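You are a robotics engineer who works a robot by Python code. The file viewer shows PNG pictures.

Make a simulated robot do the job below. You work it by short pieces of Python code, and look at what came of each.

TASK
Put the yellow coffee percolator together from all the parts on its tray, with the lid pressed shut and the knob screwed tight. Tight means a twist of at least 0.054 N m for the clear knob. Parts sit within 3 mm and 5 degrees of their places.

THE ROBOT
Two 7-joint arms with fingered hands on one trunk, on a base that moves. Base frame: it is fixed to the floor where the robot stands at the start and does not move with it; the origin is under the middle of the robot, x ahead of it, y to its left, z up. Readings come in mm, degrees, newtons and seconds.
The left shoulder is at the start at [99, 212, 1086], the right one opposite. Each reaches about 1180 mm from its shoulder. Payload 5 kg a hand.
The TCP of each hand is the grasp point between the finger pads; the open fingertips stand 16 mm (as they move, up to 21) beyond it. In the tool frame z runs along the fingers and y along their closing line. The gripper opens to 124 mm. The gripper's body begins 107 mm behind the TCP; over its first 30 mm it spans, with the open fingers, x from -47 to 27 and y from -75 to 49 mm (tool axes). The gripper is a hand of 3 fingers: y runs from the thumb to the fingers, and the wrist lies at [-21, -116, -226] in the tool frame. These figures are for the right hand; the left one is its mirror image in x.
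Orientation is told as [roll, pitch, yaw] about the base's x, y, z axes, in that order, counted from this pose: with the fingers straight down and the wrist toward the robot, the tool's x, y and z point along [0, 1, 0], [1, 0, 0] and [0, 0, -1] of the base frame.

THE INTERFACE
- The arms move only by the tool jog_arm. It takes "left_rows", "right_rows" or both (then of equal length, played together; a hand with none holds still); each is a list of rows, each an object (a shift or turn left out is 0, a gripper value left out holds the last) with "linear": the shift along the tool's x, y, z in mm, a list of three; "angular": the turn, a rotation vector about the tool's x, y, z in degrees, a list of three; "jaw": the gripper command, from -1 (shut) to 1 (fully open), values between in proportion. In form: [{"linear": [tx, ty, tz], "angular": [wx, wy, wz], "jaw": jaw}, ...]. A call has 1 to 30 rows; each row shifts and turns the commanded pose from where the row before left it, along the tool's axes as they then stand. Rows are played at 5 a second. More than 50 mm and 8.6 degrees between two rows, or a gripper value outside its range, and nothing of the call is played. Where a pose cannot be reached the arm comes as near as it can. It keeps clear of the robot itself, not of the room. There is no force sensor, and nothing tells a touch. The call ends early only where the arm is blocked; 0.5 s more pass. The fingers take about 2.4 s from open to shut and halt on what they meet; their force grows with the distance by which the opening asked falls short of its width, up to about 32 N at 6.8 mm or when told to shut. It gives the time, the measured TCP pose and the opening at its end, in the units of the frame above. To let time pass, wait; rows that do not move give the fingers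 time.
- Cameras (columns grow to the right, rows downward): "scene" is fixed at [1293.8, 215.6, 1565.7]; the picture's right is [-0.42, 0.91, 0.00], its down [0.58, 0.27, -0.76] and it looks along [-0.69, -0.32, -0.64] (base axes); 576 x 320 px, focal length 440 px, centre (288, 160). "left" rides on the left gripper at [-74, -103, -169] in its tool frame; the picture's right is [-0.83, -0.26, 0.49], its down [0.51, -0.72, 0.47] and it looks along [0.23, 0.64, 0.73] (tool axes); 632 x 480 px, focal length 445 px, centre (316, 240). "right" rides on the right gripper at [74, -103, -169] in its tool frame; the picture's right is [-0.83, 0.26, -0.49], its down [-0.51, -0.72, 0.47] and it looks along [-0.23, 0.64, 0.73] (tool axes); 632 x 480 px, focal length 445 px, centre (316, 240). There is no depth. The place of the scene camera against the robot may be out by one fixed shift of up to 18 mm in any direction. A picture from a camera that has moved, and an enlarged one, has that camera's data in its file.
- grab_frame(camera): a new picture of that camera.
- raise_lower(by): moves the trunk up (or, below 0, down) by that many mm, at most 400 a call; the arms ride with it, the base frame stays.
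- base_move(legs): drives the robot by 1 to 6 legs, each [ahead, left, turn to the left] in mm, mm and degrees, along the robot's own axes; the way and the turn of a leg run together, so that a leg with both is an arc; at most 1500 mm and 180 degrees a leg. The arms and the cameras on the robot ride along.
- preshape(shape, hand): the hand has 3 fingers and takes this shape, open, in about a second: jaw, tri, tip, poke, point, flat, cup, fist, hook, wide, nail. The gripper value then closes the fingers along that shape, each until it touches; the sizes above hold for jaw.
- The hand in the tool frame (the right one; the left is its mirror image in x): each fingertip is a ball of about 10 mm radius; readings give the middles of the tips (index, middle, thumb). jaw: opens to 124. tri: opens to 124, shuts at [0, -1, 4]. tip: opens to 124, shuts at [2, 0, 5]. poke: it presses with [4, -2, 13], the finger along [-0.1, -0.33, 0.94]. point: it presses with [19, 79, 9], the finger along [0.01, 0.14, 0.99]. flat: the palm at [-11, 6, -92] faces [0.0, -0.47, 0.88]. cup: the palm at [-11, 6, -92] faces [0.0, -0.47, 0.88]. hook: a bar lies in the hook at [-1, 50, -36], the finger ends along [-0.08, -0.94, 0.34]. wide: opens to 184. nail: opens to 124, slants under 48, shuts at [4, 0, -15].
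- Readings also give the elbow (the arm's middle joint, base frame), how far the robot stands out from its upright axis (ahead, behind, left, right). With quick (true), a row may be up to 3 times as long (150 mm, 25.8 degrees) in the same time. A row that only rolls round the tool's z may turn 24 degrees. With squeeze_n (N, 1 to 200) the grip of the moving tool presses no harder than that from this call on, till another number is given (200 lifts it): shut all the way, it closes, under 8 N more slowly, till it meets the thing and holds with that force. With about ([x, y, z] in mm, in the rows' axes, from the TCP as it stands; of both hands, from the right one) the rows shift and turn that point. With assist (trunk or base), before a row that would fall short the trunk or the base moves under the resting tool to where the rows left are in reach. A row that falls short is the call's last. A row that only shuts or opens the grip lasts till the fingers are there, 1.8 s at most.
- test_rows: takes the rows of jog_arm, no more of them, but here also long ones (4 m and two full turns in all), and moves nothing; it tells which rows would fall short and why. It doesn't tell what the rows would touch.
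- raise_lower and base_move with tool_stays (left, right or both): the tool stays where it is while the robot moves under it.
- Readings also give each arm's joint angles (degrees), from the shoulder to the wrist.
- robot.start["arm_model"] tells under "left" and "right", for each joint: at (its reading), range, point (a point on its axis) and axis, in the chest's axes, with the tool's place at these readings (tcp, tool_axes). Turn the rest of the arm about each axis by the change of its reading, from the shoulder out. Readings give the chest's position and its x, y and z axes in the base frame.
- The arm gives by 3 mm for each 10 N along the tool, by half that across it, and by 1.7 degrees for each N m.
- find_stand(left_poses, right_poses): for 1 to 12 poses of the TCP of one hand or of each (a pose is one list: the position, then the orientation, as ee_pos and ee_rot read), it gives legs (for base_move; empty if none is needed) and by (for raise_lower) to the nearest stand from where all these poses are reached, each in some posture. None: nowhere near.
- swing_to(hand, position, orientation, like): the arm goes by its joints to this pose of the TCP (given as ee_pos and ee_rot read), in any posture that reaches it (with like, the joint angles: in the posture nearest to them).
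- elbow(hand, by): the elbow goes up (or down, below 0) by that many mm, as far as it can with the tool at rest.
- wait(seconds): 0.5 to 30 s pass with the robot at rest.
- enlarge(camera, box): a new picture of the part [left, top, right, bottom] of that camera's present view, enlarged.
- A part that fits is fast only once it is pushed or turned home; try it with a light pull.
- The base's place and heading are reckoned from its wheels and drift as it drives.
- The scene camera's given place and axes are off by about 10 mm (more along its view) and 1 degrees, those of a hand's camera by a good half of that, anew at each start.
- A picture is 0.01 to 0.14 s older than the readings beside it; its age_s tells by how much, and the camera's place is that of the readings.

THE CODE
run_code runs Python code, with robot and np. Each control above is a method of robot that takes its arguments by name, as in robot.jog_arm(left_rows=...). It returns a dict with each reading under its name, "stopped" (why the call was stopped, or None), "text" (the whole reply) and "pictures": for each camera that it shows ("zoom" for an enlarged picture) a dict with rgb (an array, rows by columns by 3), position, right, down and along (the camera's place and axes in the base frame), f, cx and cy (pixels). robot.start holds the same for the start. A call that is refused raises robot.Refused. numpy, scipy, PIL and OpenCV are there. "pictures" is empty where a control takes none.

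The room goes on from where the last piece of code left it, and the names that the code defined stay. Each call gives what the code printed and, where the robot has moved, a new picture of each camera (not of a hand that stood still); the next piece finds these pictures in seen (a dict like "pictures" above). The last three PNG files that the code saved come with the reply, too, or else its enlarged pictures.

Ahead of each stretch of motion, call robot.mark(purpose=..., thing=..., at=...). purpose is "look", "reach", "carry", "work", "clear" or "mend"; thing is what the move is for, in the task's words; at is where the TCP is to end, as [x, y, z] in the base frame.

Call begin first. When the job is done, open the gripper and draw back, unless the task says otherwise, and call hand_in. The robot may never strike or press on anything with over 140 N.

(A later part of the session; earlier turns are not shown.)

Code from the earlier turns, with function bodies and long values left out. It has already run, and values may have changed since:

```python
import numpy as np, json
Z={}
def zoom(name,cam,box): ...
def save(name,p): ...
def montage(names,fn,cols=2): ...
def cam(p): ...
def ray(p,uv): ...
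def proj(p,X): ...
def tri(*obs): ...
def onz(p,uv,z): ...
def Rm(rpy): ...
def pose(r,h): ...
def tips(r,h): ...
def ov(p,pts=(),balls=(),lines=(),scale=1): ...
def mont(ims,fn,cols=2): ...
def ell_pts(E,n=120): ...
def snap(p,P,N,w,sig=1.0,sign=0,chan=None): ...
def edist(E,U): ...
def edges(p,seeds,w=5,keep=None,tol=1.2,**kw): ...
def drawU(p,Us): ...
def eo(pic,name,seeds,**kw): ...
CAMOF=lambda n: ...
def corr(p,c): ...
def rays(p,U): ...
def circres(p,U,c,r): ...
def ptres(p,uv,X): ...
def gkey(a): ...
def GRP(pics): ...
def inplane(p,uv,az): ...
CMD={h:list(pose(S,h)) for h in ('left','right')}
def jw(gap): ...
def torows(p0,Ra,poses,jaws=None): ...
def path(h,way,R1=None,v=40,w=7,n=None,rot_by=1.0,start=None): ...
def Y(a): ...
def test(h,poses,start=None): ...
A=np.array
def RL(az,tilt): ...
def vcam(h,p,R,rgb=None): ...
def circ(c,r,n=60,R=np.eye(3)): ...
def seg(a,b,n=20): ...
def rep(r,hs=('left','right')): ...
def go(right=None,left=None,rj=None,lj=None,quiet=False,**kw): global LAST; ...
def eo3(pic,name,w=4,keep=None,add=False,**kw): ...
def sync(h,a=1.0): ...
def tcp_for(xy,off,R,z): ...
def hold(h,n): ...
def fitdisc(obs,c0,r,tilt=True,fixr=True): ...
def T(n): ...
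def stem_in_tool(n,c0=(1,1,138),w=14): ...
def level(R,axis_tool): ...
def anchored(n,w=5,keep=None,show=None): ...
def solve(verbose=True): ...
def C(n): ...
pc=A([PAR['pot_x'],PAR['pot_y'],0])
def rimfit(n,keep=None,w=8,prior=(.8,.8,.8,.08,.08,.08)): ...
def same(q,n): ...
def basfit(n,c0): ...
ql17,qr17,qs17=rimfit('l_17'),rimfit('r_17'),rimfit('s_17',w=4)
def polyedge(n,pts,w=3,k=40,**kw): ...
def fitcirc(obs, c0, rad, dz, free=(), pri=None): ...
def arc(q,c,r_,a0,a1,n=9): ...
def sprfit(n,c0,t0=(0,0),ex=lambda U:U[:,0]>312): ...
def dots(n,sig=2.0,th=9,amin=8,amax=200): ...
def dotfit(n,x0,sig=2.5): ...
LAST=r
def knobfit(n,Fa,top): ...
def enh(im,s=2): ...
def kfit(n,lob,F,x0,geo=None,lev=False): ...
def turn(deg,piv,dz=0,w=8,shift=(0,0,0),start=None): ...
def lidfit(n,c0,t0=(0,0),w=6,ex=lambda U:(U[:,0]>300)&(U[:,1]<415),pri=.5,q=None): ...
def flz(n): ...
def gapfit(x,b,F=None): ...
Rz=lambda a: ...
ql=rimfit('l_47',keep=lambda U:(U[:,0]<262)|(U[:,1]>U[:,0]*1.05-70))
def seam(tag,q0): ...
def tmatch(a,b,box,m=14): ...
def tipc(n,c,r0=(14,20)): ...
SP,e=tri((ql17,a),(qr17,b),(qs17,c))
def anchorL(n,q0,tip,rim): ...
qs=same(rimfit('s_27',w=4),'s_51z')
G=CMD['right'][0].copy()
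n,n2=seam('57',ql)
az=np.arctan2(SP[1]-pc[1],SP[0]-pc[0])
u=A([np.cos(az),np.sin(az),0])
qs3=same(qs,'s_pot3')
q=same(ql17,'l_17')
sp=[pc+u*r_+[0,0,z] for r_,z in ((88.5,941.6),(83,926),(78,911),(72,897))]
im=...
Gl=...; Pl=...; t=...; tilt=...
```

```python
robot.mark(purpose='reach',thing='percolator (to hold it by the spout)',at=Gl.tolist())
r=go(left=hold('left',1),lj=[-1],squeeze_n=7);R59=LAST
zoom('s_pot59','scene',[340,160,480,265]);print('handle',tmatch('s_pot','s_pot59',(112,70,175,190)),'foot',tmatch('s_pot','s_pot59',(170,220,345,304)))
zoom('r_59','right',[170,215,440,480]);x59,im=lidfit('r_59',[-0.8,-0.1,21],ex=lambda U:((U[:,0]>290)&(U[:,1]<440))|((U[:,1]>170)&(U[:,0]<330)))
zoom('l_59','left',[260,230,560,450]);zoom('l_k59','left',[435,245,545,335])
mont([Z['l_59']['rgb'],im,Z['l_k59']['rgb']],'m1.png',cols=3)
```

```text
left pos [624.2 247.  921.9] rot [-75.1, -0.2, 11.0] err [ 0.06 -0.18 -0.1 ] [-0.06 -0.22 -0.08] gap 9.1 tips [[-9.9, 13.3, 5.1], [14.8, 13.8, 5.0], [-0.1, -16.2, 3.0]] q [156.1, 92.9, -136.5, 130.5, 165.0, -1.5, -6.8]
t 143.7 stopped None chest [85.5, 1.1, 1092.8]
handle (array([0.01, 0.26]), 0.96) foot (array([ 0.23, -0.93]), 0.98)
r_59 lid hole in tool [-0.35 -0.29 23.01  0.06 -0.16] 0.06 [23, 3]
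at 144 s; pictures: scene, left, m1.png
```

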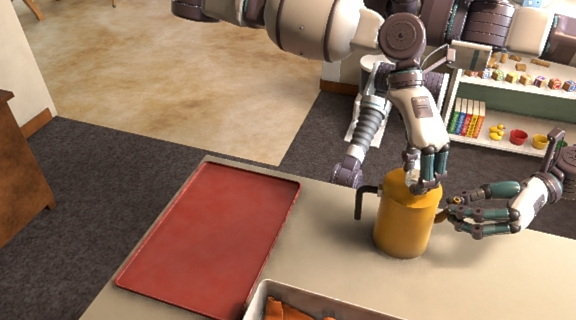

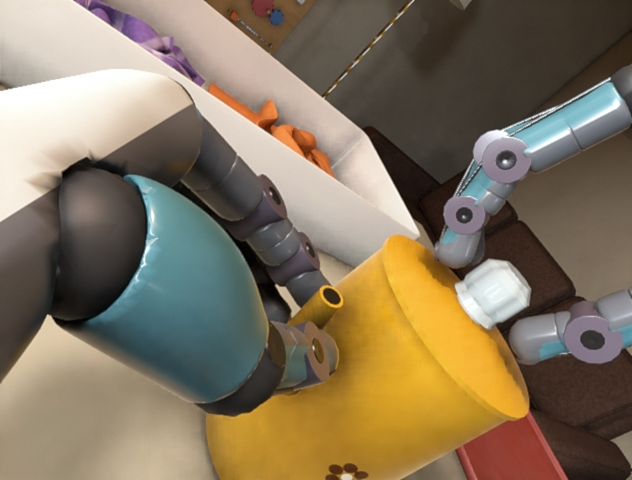

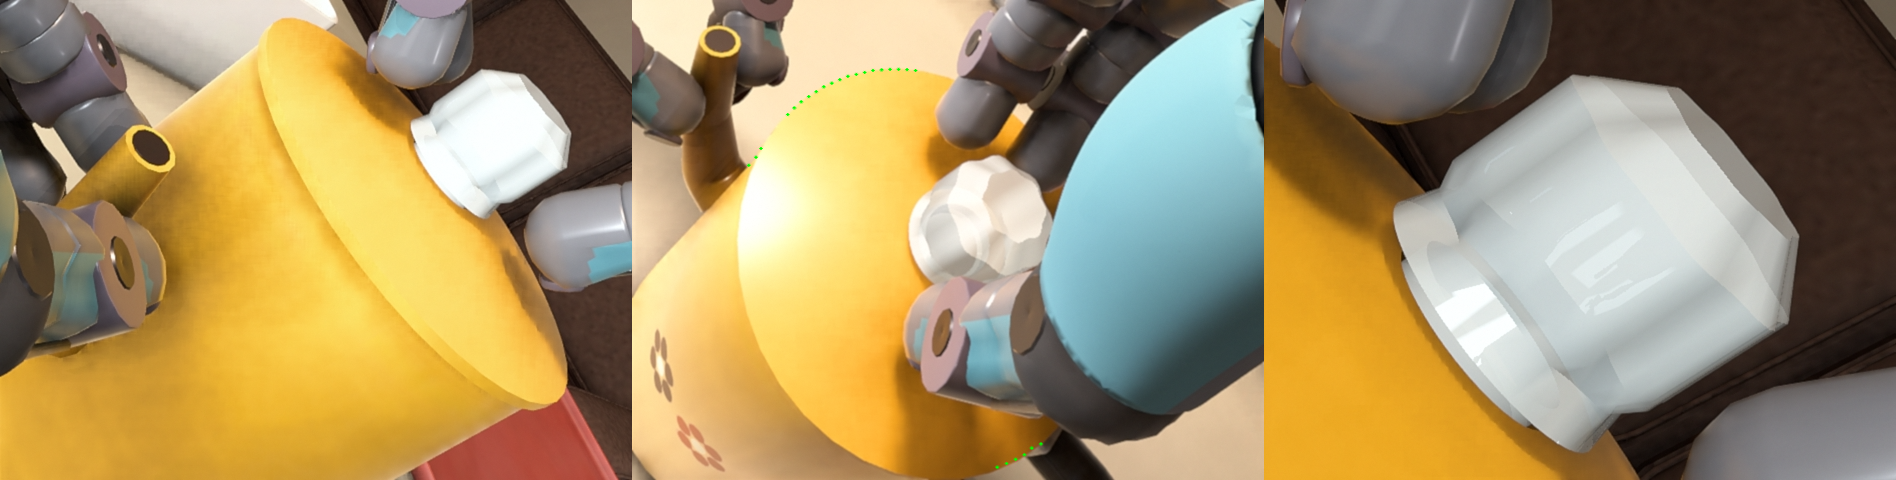

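```python
p0,Ra=CMD['right'];piv=A([-0.5,-0.3,20])
P=[(p0+[0,0,-d],Ra) for d in (0.3,0.7,1.1,1.6,2.2,2.8)]
robot.mark(purpose='reach',thing='clear knob',at=P[-1][0].tolist())
r=go(right=P,rj=[-1],squeeze_n=12)
def look(t):
    zoom('l_k'+t,'left',[435,245,545,335]);zoom('r_k'+t,'right',[260,285,375,390]);zoom('l_w'+t,'left',[370,225,560,425]);zoom('r_w'+t,'right',[170,215,440,480])
    return [Z[k+t]['rgb'] for k in ('l_k','r_k','l_w')]
i0=look('60')
P=turn(90,piv,dz=-1.2)
robot.mark(purpose='work',thing='clear knob',at=P[-1][0].tolist())
r=go(right=P);R61=LAST
mont(i0+look('61'),'m1.png',cols=3)
```

```text
right pos [641.6 161.5 985.8] rot [-0.8, -0.7, 34.9] err [1.21 0.97 2.6 ] [ 0.    0.12 -0.11] gap 19.5 tips [[12.9, 16.7, 4.8], [-12.1, 18.7, 4.4], [0.3, -22.6, 4.1]] q [145.4, 22.8, -93.1, 115.2, -106.3, 68.0, -116.0]
t 145.8 stopped None chest [85.4, 1.0, 1092.8]
right pos [642.8 160.4 982.9] rot [-0.9, -0.8, -55.3] err [1.29 0.1  0.9 ] [-0.02  0.02 -0.31] gap 20.7 tips [[12.3, 17.0, 5.1], [-13.6, 17.6, 3.9], [0.4, -21.9, 3.1]] q [152.8, 1.3, -100.8, 97.2, -85.3, 109.5, -35.8]
t 148.8 stopped None chest [85.4, 1.1, 1093.3]
at 149 s; pictures: scene, right, m1.png
```

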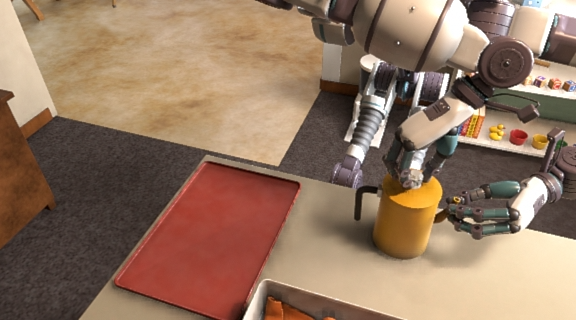

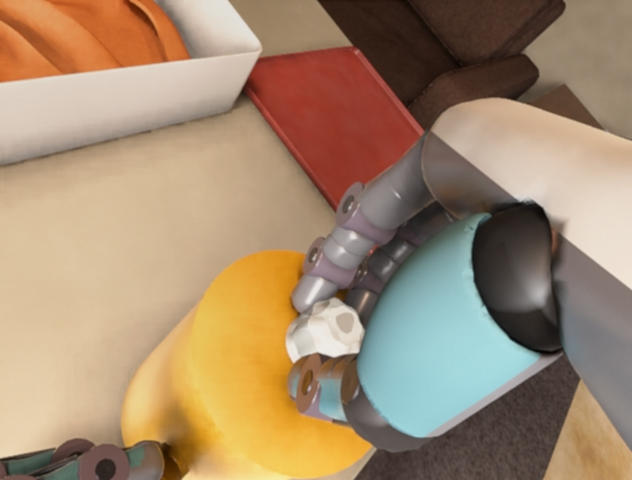

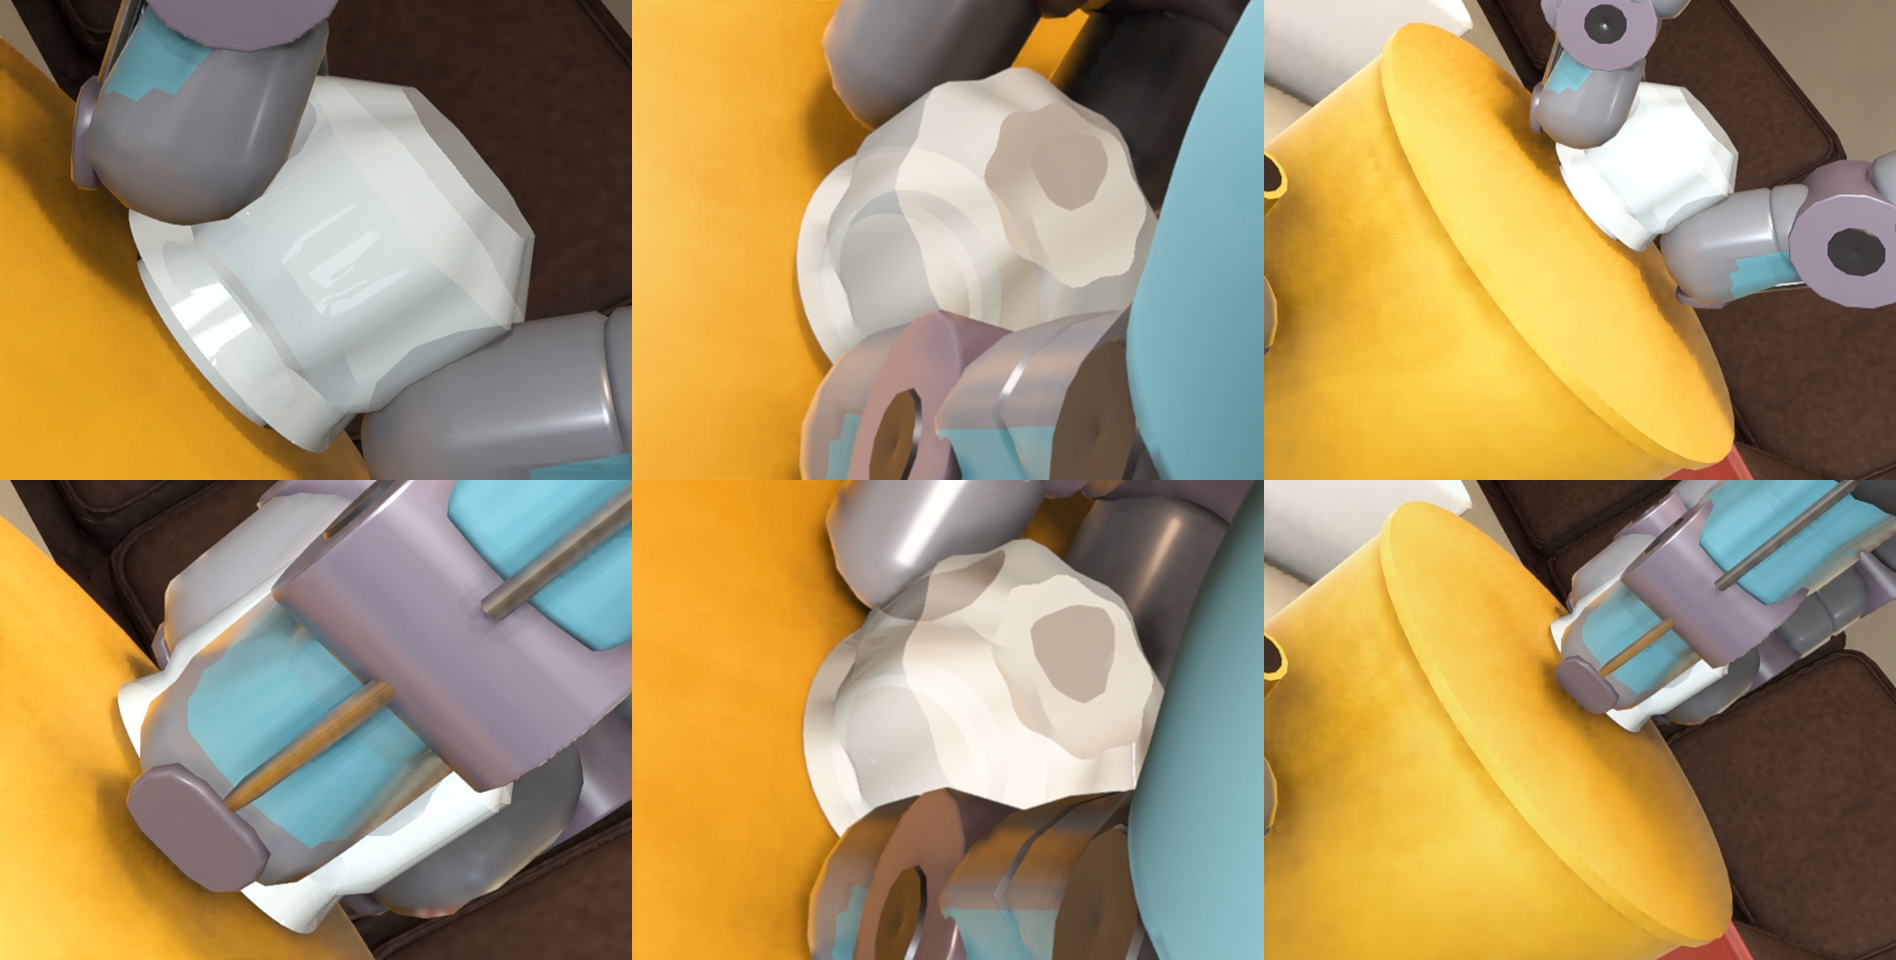

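```python
P=turn(75,piv,dz=-1.2,shift=(0,0,-1.3))
robot.mark(purpose='work',thing='clear knob',at=P[-1][0].tolist())
r=go(right=P);R62=LAST
i1=[Z[k+'61']['rgb'] for k in ('l_k','r_k','l_w')]
mont(i1+look('62'),'m1.png',cols=3)
```

```text
right pos [641.4 160.1 982.4] rot [-0.6, -0.9, -130.1] err [-0.04  0.77  2.9 ] [-0.25 -0.14 -0.11] gap 19.4 tips [[12.3, 17.0, 5.1], [-13.6, 17.6, 3.9], [-1.3, -21.7, 2.4]] q [150.4, -4.0, -106.6, 73.7, -46.3, 115.5, 24.2]
t 151.5 stopped None chest [83.8, -0.9, 1090.7]
at 151 s; pictures: scene, right, m1.png
```

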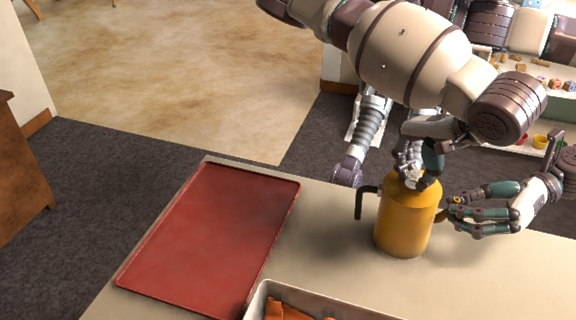

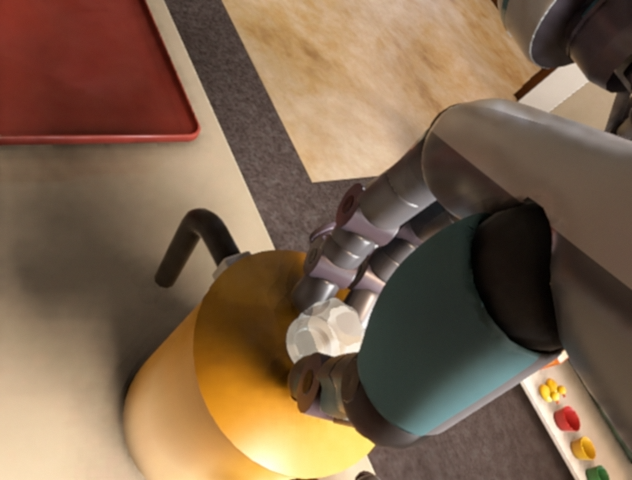

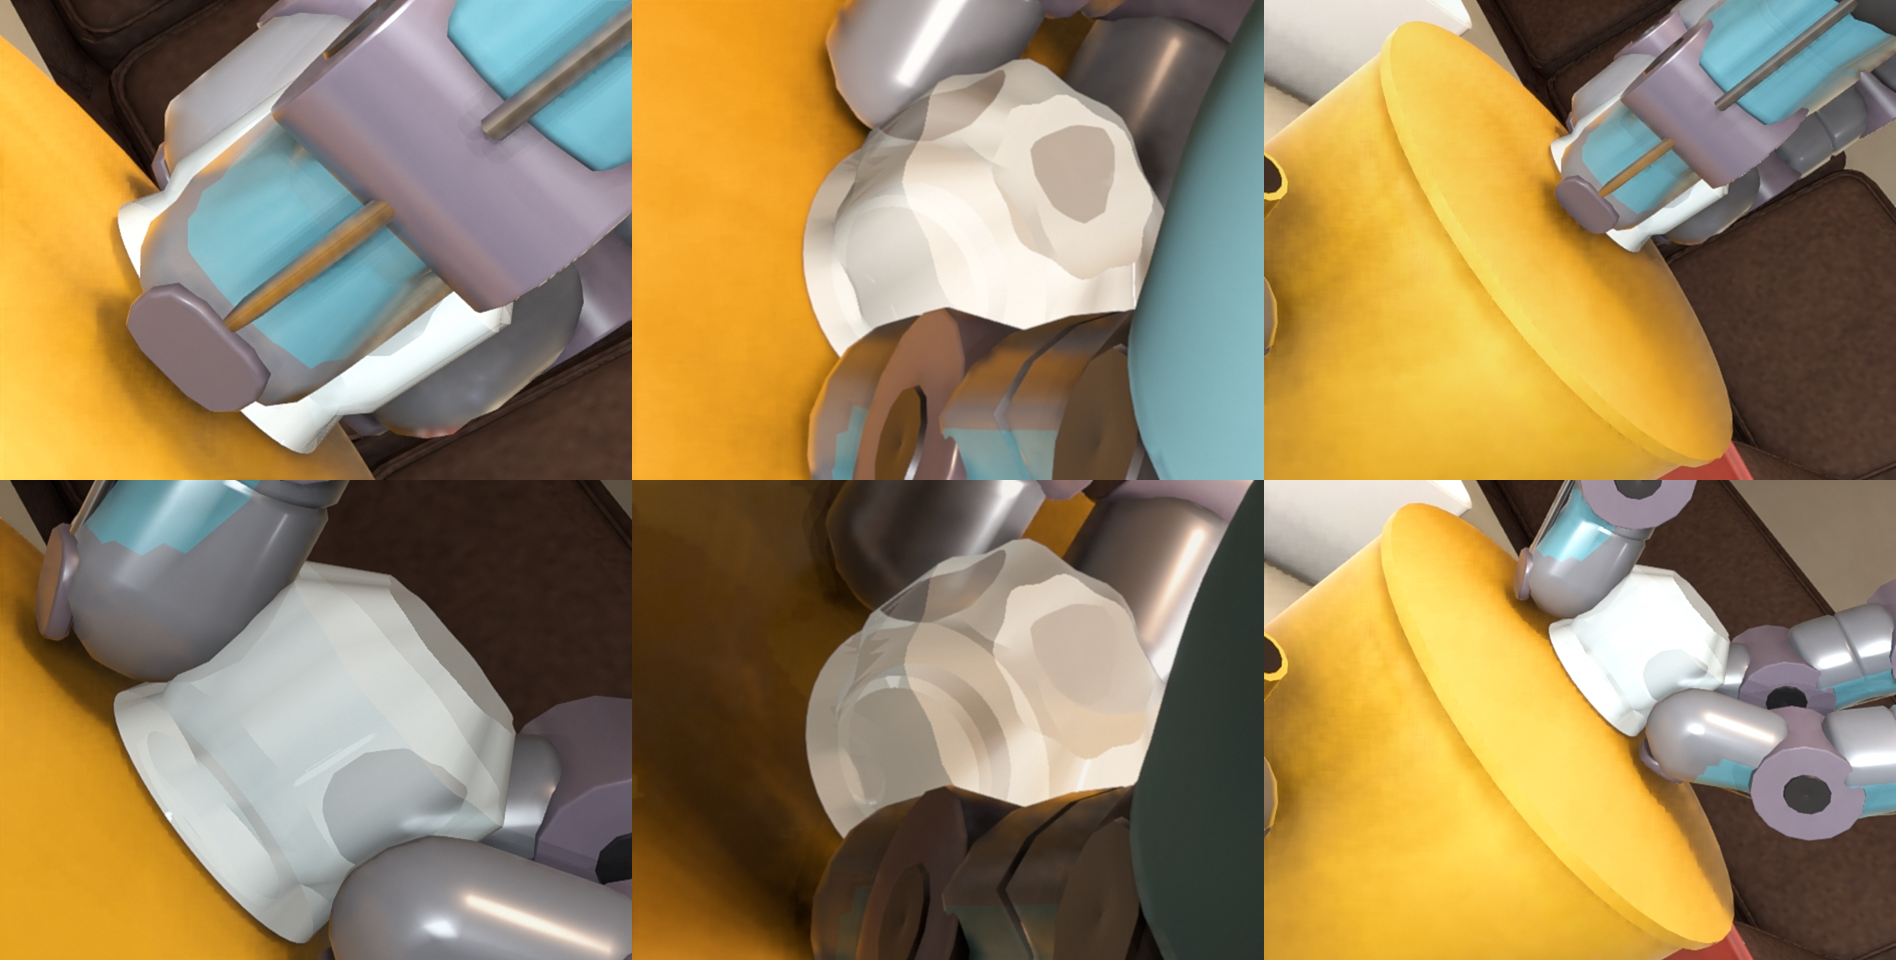

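```python
P=turn(65,piv,dz=-0.8)
t=test('right',P)
if 'every row' in t['text']:
    robot.mark(purpose='work',thing='clear knob',at=P[-1][0].tolist())
    r=go(right=P);R63=LAST
    i1=[Z[k+'62']['rgb'] for k in ('l_k','r_k','l_w')]
    mont(i1+look('63'),'m1.png',cols=3)
```

```text
every row is in reach
right fingertips at the last pose, as now bent (base frame): [[622.0, 152.0, 975.0], [628.0, 177.0, 976.0], [663.0, 155.0, 976.0]]
right pos [640.7 158.2 981.9] rot [-0.7, -1.2, 165.5] err [ 0.09 -0.89  3.2 ] [-0.06  0.43  0.49] gap 17.1 tips [[11.4, 12.4, 4.1], [-10.4, 21.5, 5.2], [2.1, -20.3, 2.9]] q [147.5, 7.8, -104.6, 77.5, -29.7, 90.6, 78.3]
t 153.7 stopped None chest [83.9, -1.5, 1089.2]
at 154 s; pictures: scene, right, m1.png
```

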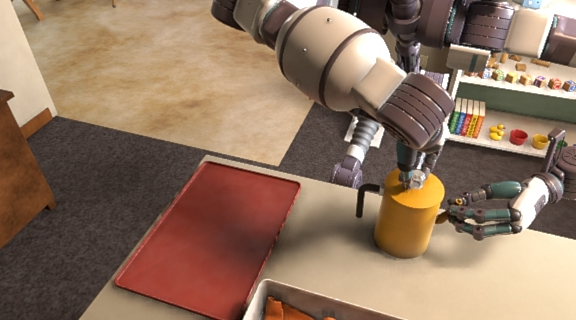

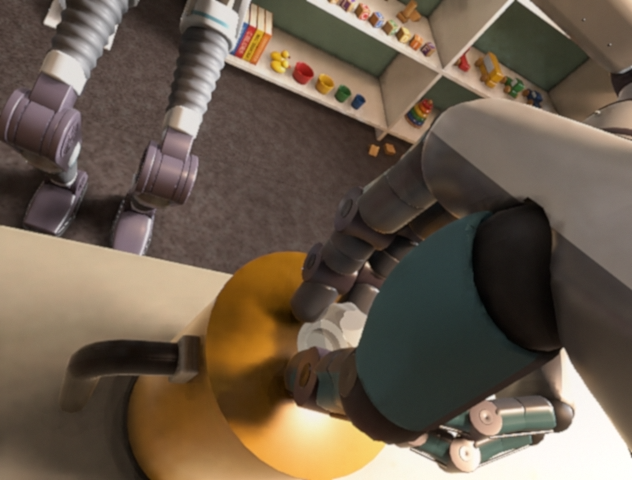

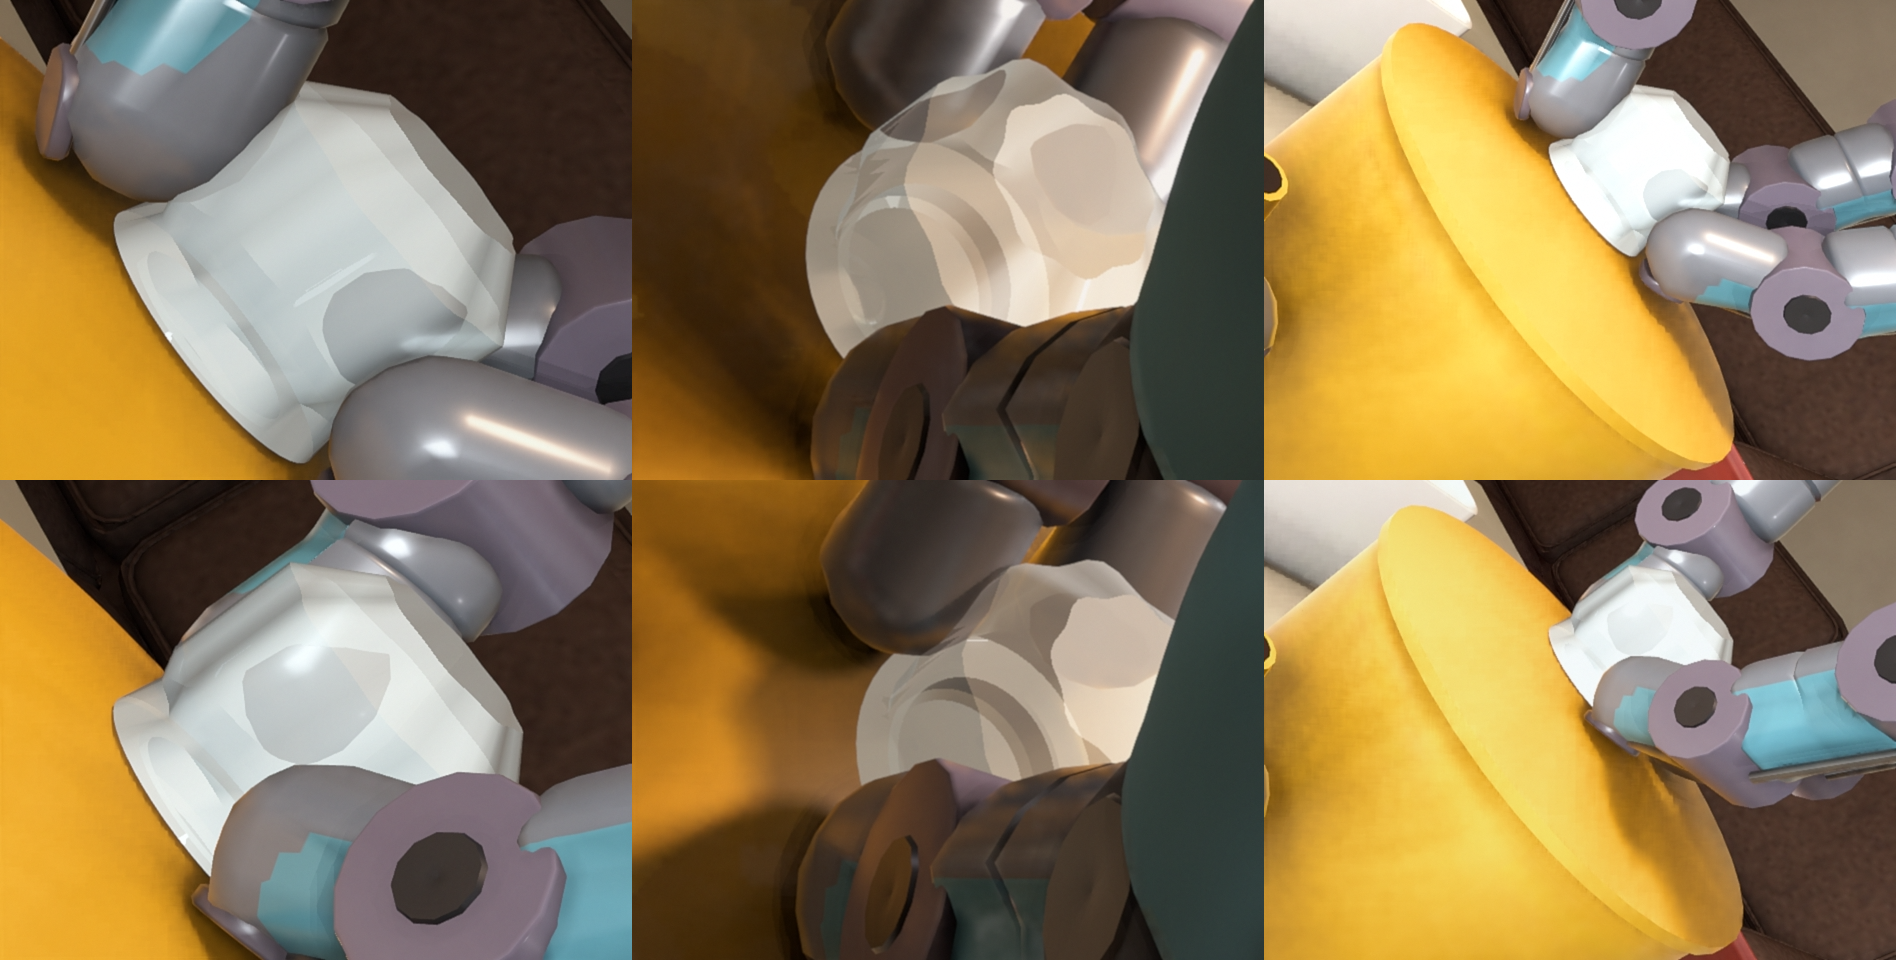

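```python
rep(R63)
zoom('s_pot63','scene',[340,160,480,265]);zoom('s_foot63','scene',[360,215,456,275])
print('handle',tmatch('s_pot','s_pot63',(112,70,175,190),m=20),'foot',tmatch('s_pot','s_pot63',(170,220,345,304)))
mont([Z['s_pot59']['rgb'],Z['s_pot63']['rgb'],Z['s_foot63']['rgb'],ov(same(qs,'s_pot63'),lines=[circ(pc+[0,0,956],57.5),circ(pc+[0,0,801],56)])],'m1.png')
```

```text
left pos [626.2 247.7 921.8] rot [-75.0, -0.2, 11.3] err [ 2.06  0.52 -0.2 ] [ 0.04 -0.2   0.22] gap 11.2 tips [[-7.7, 12.7, 4.8], [15.9, 15.1, 4.3], [0.3, -15.2, 2.0]] q [151.1, 93.0, -131.1, 130.5, 161.9, -1.5, -3.4]
right pos [640.7 158.2 981.9] rot [-0.7, -1.2, 165.5] err [ 0.09 -0.89  3.2 ] [-0.06  0.43  0.49] gap 17.1 tips [[11.4, 12.4, 4.1], [-10.4, 21.5, 5.2], [2.1, -20.3, 2.9]] q [147.5, 7.8, -104.6, 77.5, -29.7, 90.6, 78.3]
t 153.7 stopped None chest [83.9, -1.5, 1089.2]
handle (array([ 5.51, -4.44]), 0.93) foot (array([ 3.82, -2.3 ]), 0.97)
at 154 s; pictures: m1.png
```

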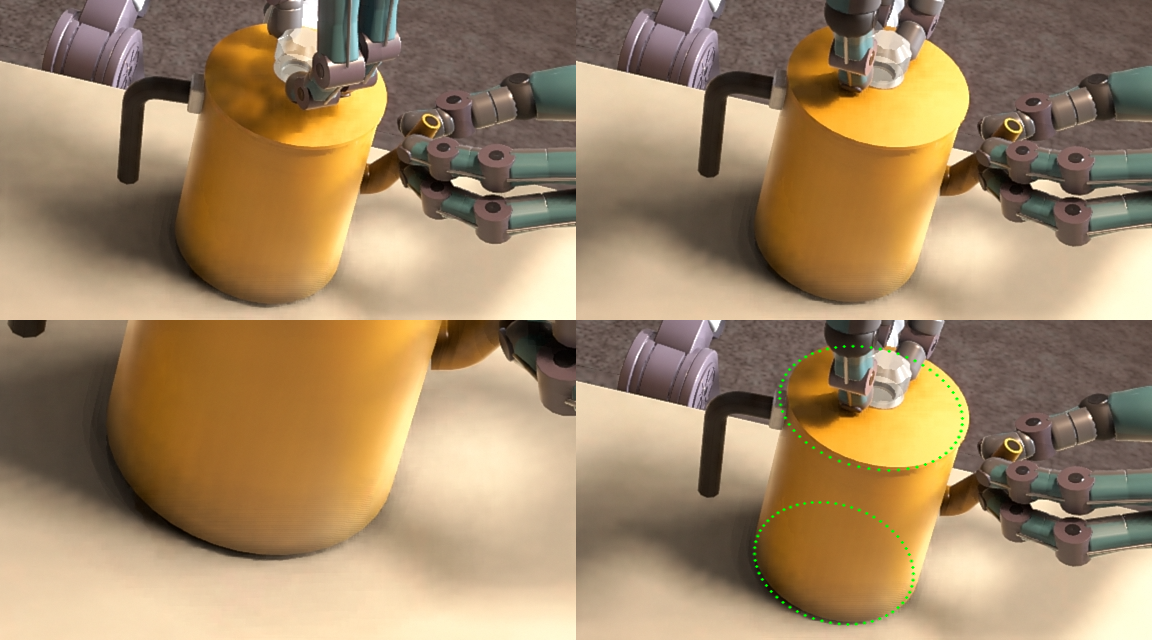

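```python
p0,Ra=CMD['right'];G=p0+[0,0,4.5]
robot.mark(purpose='clear',thing='clear knob',at=G.tolist())
r=go(right=[(p0,Ra),(p0+[0,0,2],Ra),(G,Ra)],rj=[jw(40)]);R64=LAST;rep(R64,['left'])
zoom('s_pot64','scene',[340,160,480,265])
print('handle',tmatch('s_pot','s_pot64',(112,70,175,190),m=20),'foot',tmatch('s_pot','s_pot64',(170,220,345,304)))
ims=look('64');x64,im=lidfit('r_w64',[-4,-3,20],w=14,ex=lambda U:((U[:,0]>300)&(U[:,1]<440)))
mont(ims+[im,Z['s_pot64']['rgb']],'m1.png',cols=3)
```

```text
right pos [641.4 158.9 985.1] rot [-1.0, -0.9, 165.2] err [ 0.79 -0.19  1.9 ] [0.15 0.07 0.19] gap 40.8 tips [[11.9, 30.1, 5.5], [-11.7, 30.5, 5.3], [0.2, -30.8, 4.5]] q [147.6, 7.9, -104.4, 77.5, -29.7, 90.3, 78.4]
t 155.8 stopped None chest [85.6, 0.8, 1087.1]
left pos [624.5 246.1 921.9] rot [-74.9, -0.2, 11.2] err [ 0.36 -1.08 -0.1 ] [ 0.14 -0.18  0.12] gap 9.1 tips [[-8.0, 12.3, 5.4], [15.9, 13.8, 4.4], [0.1, -15.8, 3.5]] q [150.5, 92.9, -130.6, 130.9, 161.7, -1.1, -3.3]
t 155.8 stopped None chest [85.6, 0.8, 1087.1]
handle (array([1.25, 3.56]), 0.93) foot (array([2.  , 0.54]), 0.98)
r_w64 lid hole in tool [-2.59  0.07 20.13  1.18  1.25] 0.07 [22, 16]
at 156 s; pictures: scene, right, m1.png
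```

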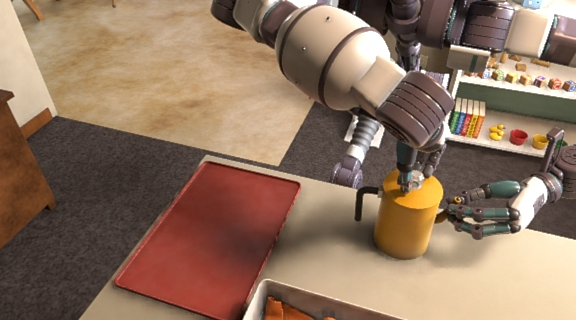

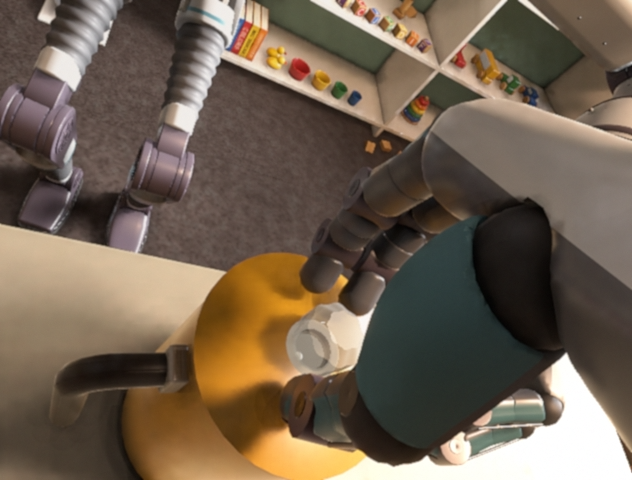

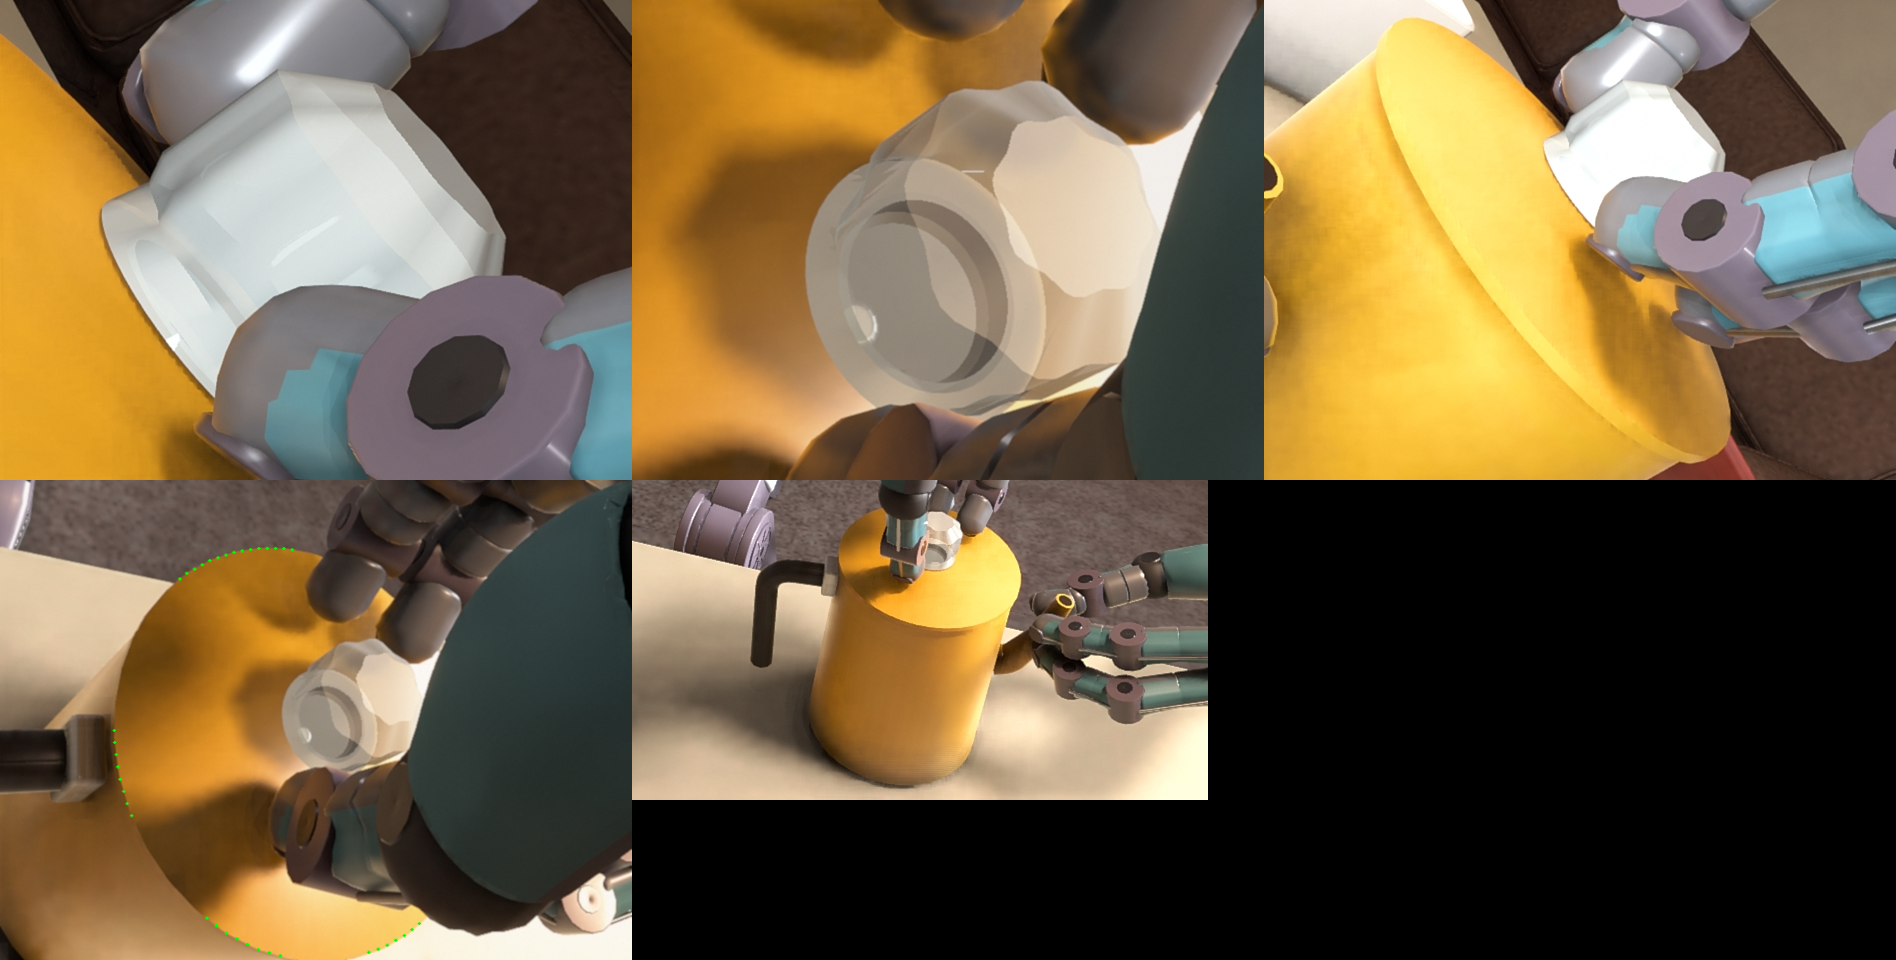

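```python
q=T('r_k64');print('stem tip in tool',onz(q,(230,322),x64[2]+13.3),'lid axis',x64[:3])
Fk=polyedge('r_k64',[(235,165),(195,195),(174,270),(195,345),(250,402)],w=4,k=30,chan=(0,0,1));print('gap',gapfit(x64,'r_k64',Fk))
p0,Ra=CMD['right'];G=p0+Ra@A([-2.0,0.0,0])
robot.mark(purpose='reach',thing='clear knob',at=G.tolist())
r=go(right=[(G,Ra),(G+[0,0,-.3],Ra),(G+[0,0,-.6],Ra),(G+[0,0,-.8],Ra),(G+[0,0,-.8],Ra),(G+[0,0,-.8],Ra)],rj=[-1],squeeze_n=12)
i0=look('65');zoom('l_s65','left',[370,225,476,305])
G=CMD['right'][0]+[0,0,2.2]
robot.mark(purpose='work',thing='lid',at=G.tolist())
r=go(right=path('right',[G],n=3))
i1=look('66');zoom('l_s66','left',[370,225,476,305])
mont([Z['l_s65']['rgb'],i0[1],i0[2],Z['l_s66']['rgb'],i1[1],i1[2]],'m1.png',cols=3)
```

```text
stem tip in tool [-1.17 -0.72 33.43] lid axis [-2.59  0.07 20.13]
gap (-0.77, 0.03)
right pos [643.5 161.1 984.7] rot [-0.9, -0.9, 165.2] err [2.38 0.08 2.27] [0.06 0.09 0.19] gap 20.2 tips [[11.3, 16.9, 5.4], [-12.4, 19.0, 4.7], [0.8, -23.1, 3.1]] q [147.5, 7.6, -104.4, 77.2, -29.7, 90.3, 78.4]
t 157.5 stopped None chest [85.6, 0.7, 1087.1]
right pos [643.5 161.1 985.1] rot [-0.9, -1.0, 165.2] err [2.38 0.08 0.47] [0.08 0.19 0.19] gap 19.7 tips [[11.4, 15.8, 5.2], [-12.2, 18.8, 5.0], [0.5, -22.7, 2.6]] q [147.5, 7.7, -104.3, 77.3, -29.7, 90.3, 78.5]
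t 158.6 stopped None chest [85.8, 0.8, 1087.1]
at 159 s; pictures: scene, right, m1.png
```

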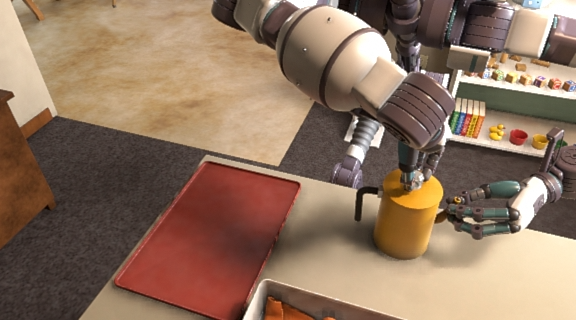

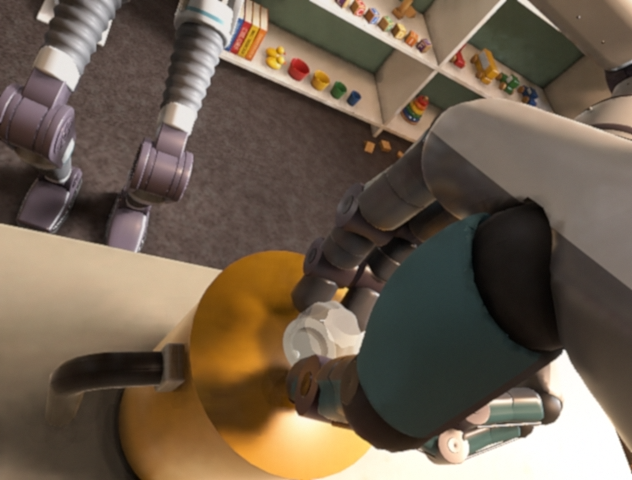

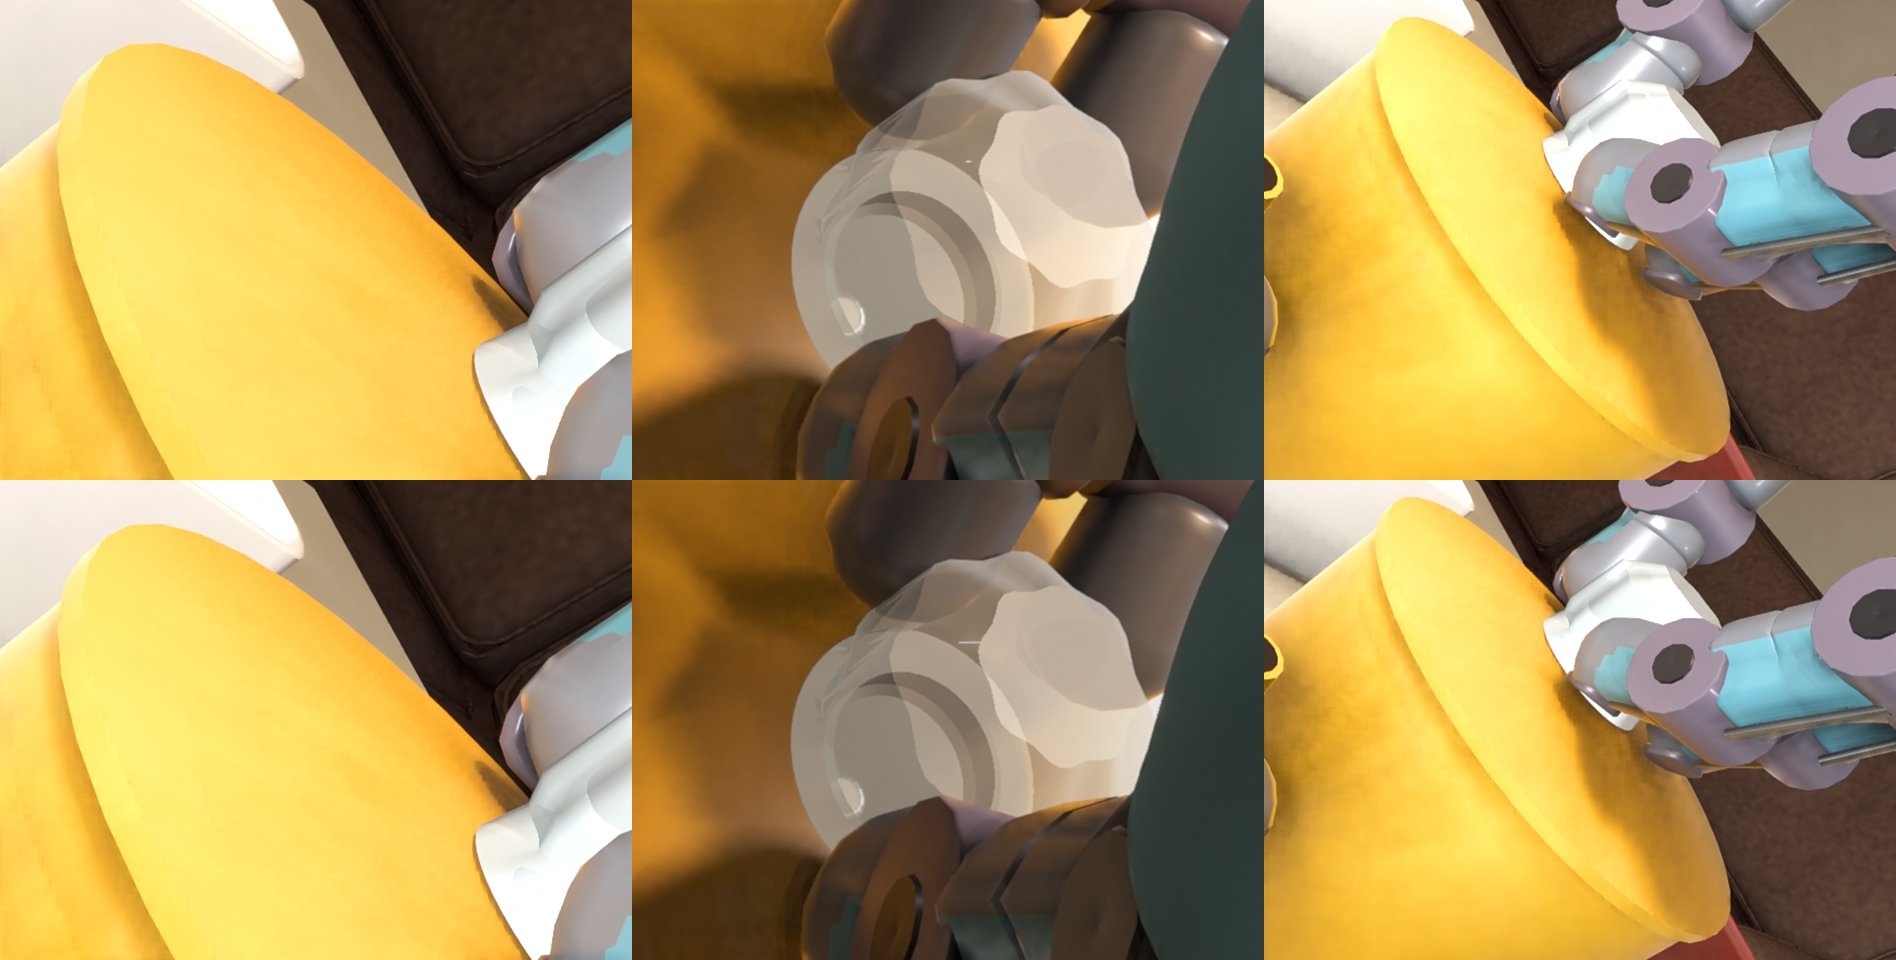

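```python
zoom('r_tip66','right',[275,325,345,378])
print(tmatch('l_s65','l_s66',(40,30,260,200)),tmatch('l_s65','l_s66',(455,330,545,440)))
p0,Ra=CMD['right'];G0=p0+[0,0,-1.4]
Gr=G0+[0,-70,125];Gl2=pc+u*200+[0,0,945]
Pr=path('right',[G0+[0,0,55],Gr],Rz(25)@Ra,v=26,start=(G0,Ra));Rl=RL(np.degrees(az),20)
Pl=path('left',[pc+u*135+[0,0,927],Gl2],Rl,n=len(Pr))
t=robot.test_rows(right_rows=torows(*CMD['right'],Pr),left_rows=torows(*CMD['left'],Pl));print(len(Pr),t['text'])
if 'every row' in t['text']:
    robot.mark(purpose='clear',thing='percolator',at=Gr.tolist())
    r=go(right=[(G0,Ra)]*4,left=hold('left',4),rj=[None,jw(46)],lj=[None,jw(46)])
    zoom('r_tip67','right',[275,325,345,378]);zoom('r_k67','right',[260,285,375,390])
    if r['right_finger_gap']>36 and r['left_finger_gap']>30:
        r=go(right=Pr,left=Pl,rj=[None]*3+[1],lj=[None]*3+[1])
    zoom('s_end','scene',[340,150,480,265])
    mont([Z['r_tip67']['rgb'],Z['r_k67']['rgb'],Z['s_end']['rgb']],'m1.png',cols=3)
```

```text
(array([1.04, 0.76]), 0.99) (array([1.09, 0.8 ]), 0.99)
10 every row is in reach
left fingertips at the last pose, as now bent (base frame): [[616.0, 352.0, 951.0], [616.0, 361.0, 928.0], [588.0, 351.0, 944.0]]
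right fingertips at the last pose, as now bent (base frame): [[629.0, 77.0, 1104.0], [621.0, 100.0, 1105.0], [665.0, 95.0, 1106.0]]
right pos [643.6 161.  985.1] rot [-1.0, -0.9, 165.2] err [ 2.48 -0.02  1.87] [0.15 0.07 0.19] gap 45.9 tips [[13.1, 31.6, 5.0], [-12.2, 32.9, 5.2], [0.2, -33.9, 3.8]] q [147.5, 7.7, -104.3, 77.3, -29.7, 90.3, 78.5]
left pos [624.4 245.8 921.8] rot [-74.9, -0.2, 11.2] err [ 0.26 -1.38 -0.2 ] [ 0.14 -0.18  0.12] gap 43.9 tips [[-7.8, 32.4, 5.3], [16.3, 32.8, 5.8], [0.1, -34.4, 4.0]] q [150.5, 92.9, -130.6, 130.9, 161.7, -1.1, -3.3]
t 160.9 stopped None chest [85.7, 0.8, 1087.1]
right pos [ 642.3   91.9 1109.3] rot [-1.0, -0.7, -170.4] err [1.18 0.88 1.07] [ 0.14 -0.07 -0.41] gap 117.8 tips [[11.9, 71.2, 4.0], [-11.2, 71.5, 5.2], [-0.4, -71.7, 1.7]] q [153.2, 8.8, -98.3, 73.3, -30.5, 113.8, 61.8]
left pos [602.4 357.3 946.1] rot [-70.2, -0.2, 11.5] err [-0.22  0.21  1.1 ] [-0.16 -0.24  0.42] gap 116.7 tips [[-9.6, 70.4, 4.0], [16.2, 70.2, 5.2], [0.0, -72.4, 2.3]] q [134.6, 103.1, -107.3, 125.2, 143.2, -18.9, 14.3]
t 163.4 stopped None chest [85.5, -0.2, 1089.5]
at 164 s; pictures: scene, right, left, m1.png
```

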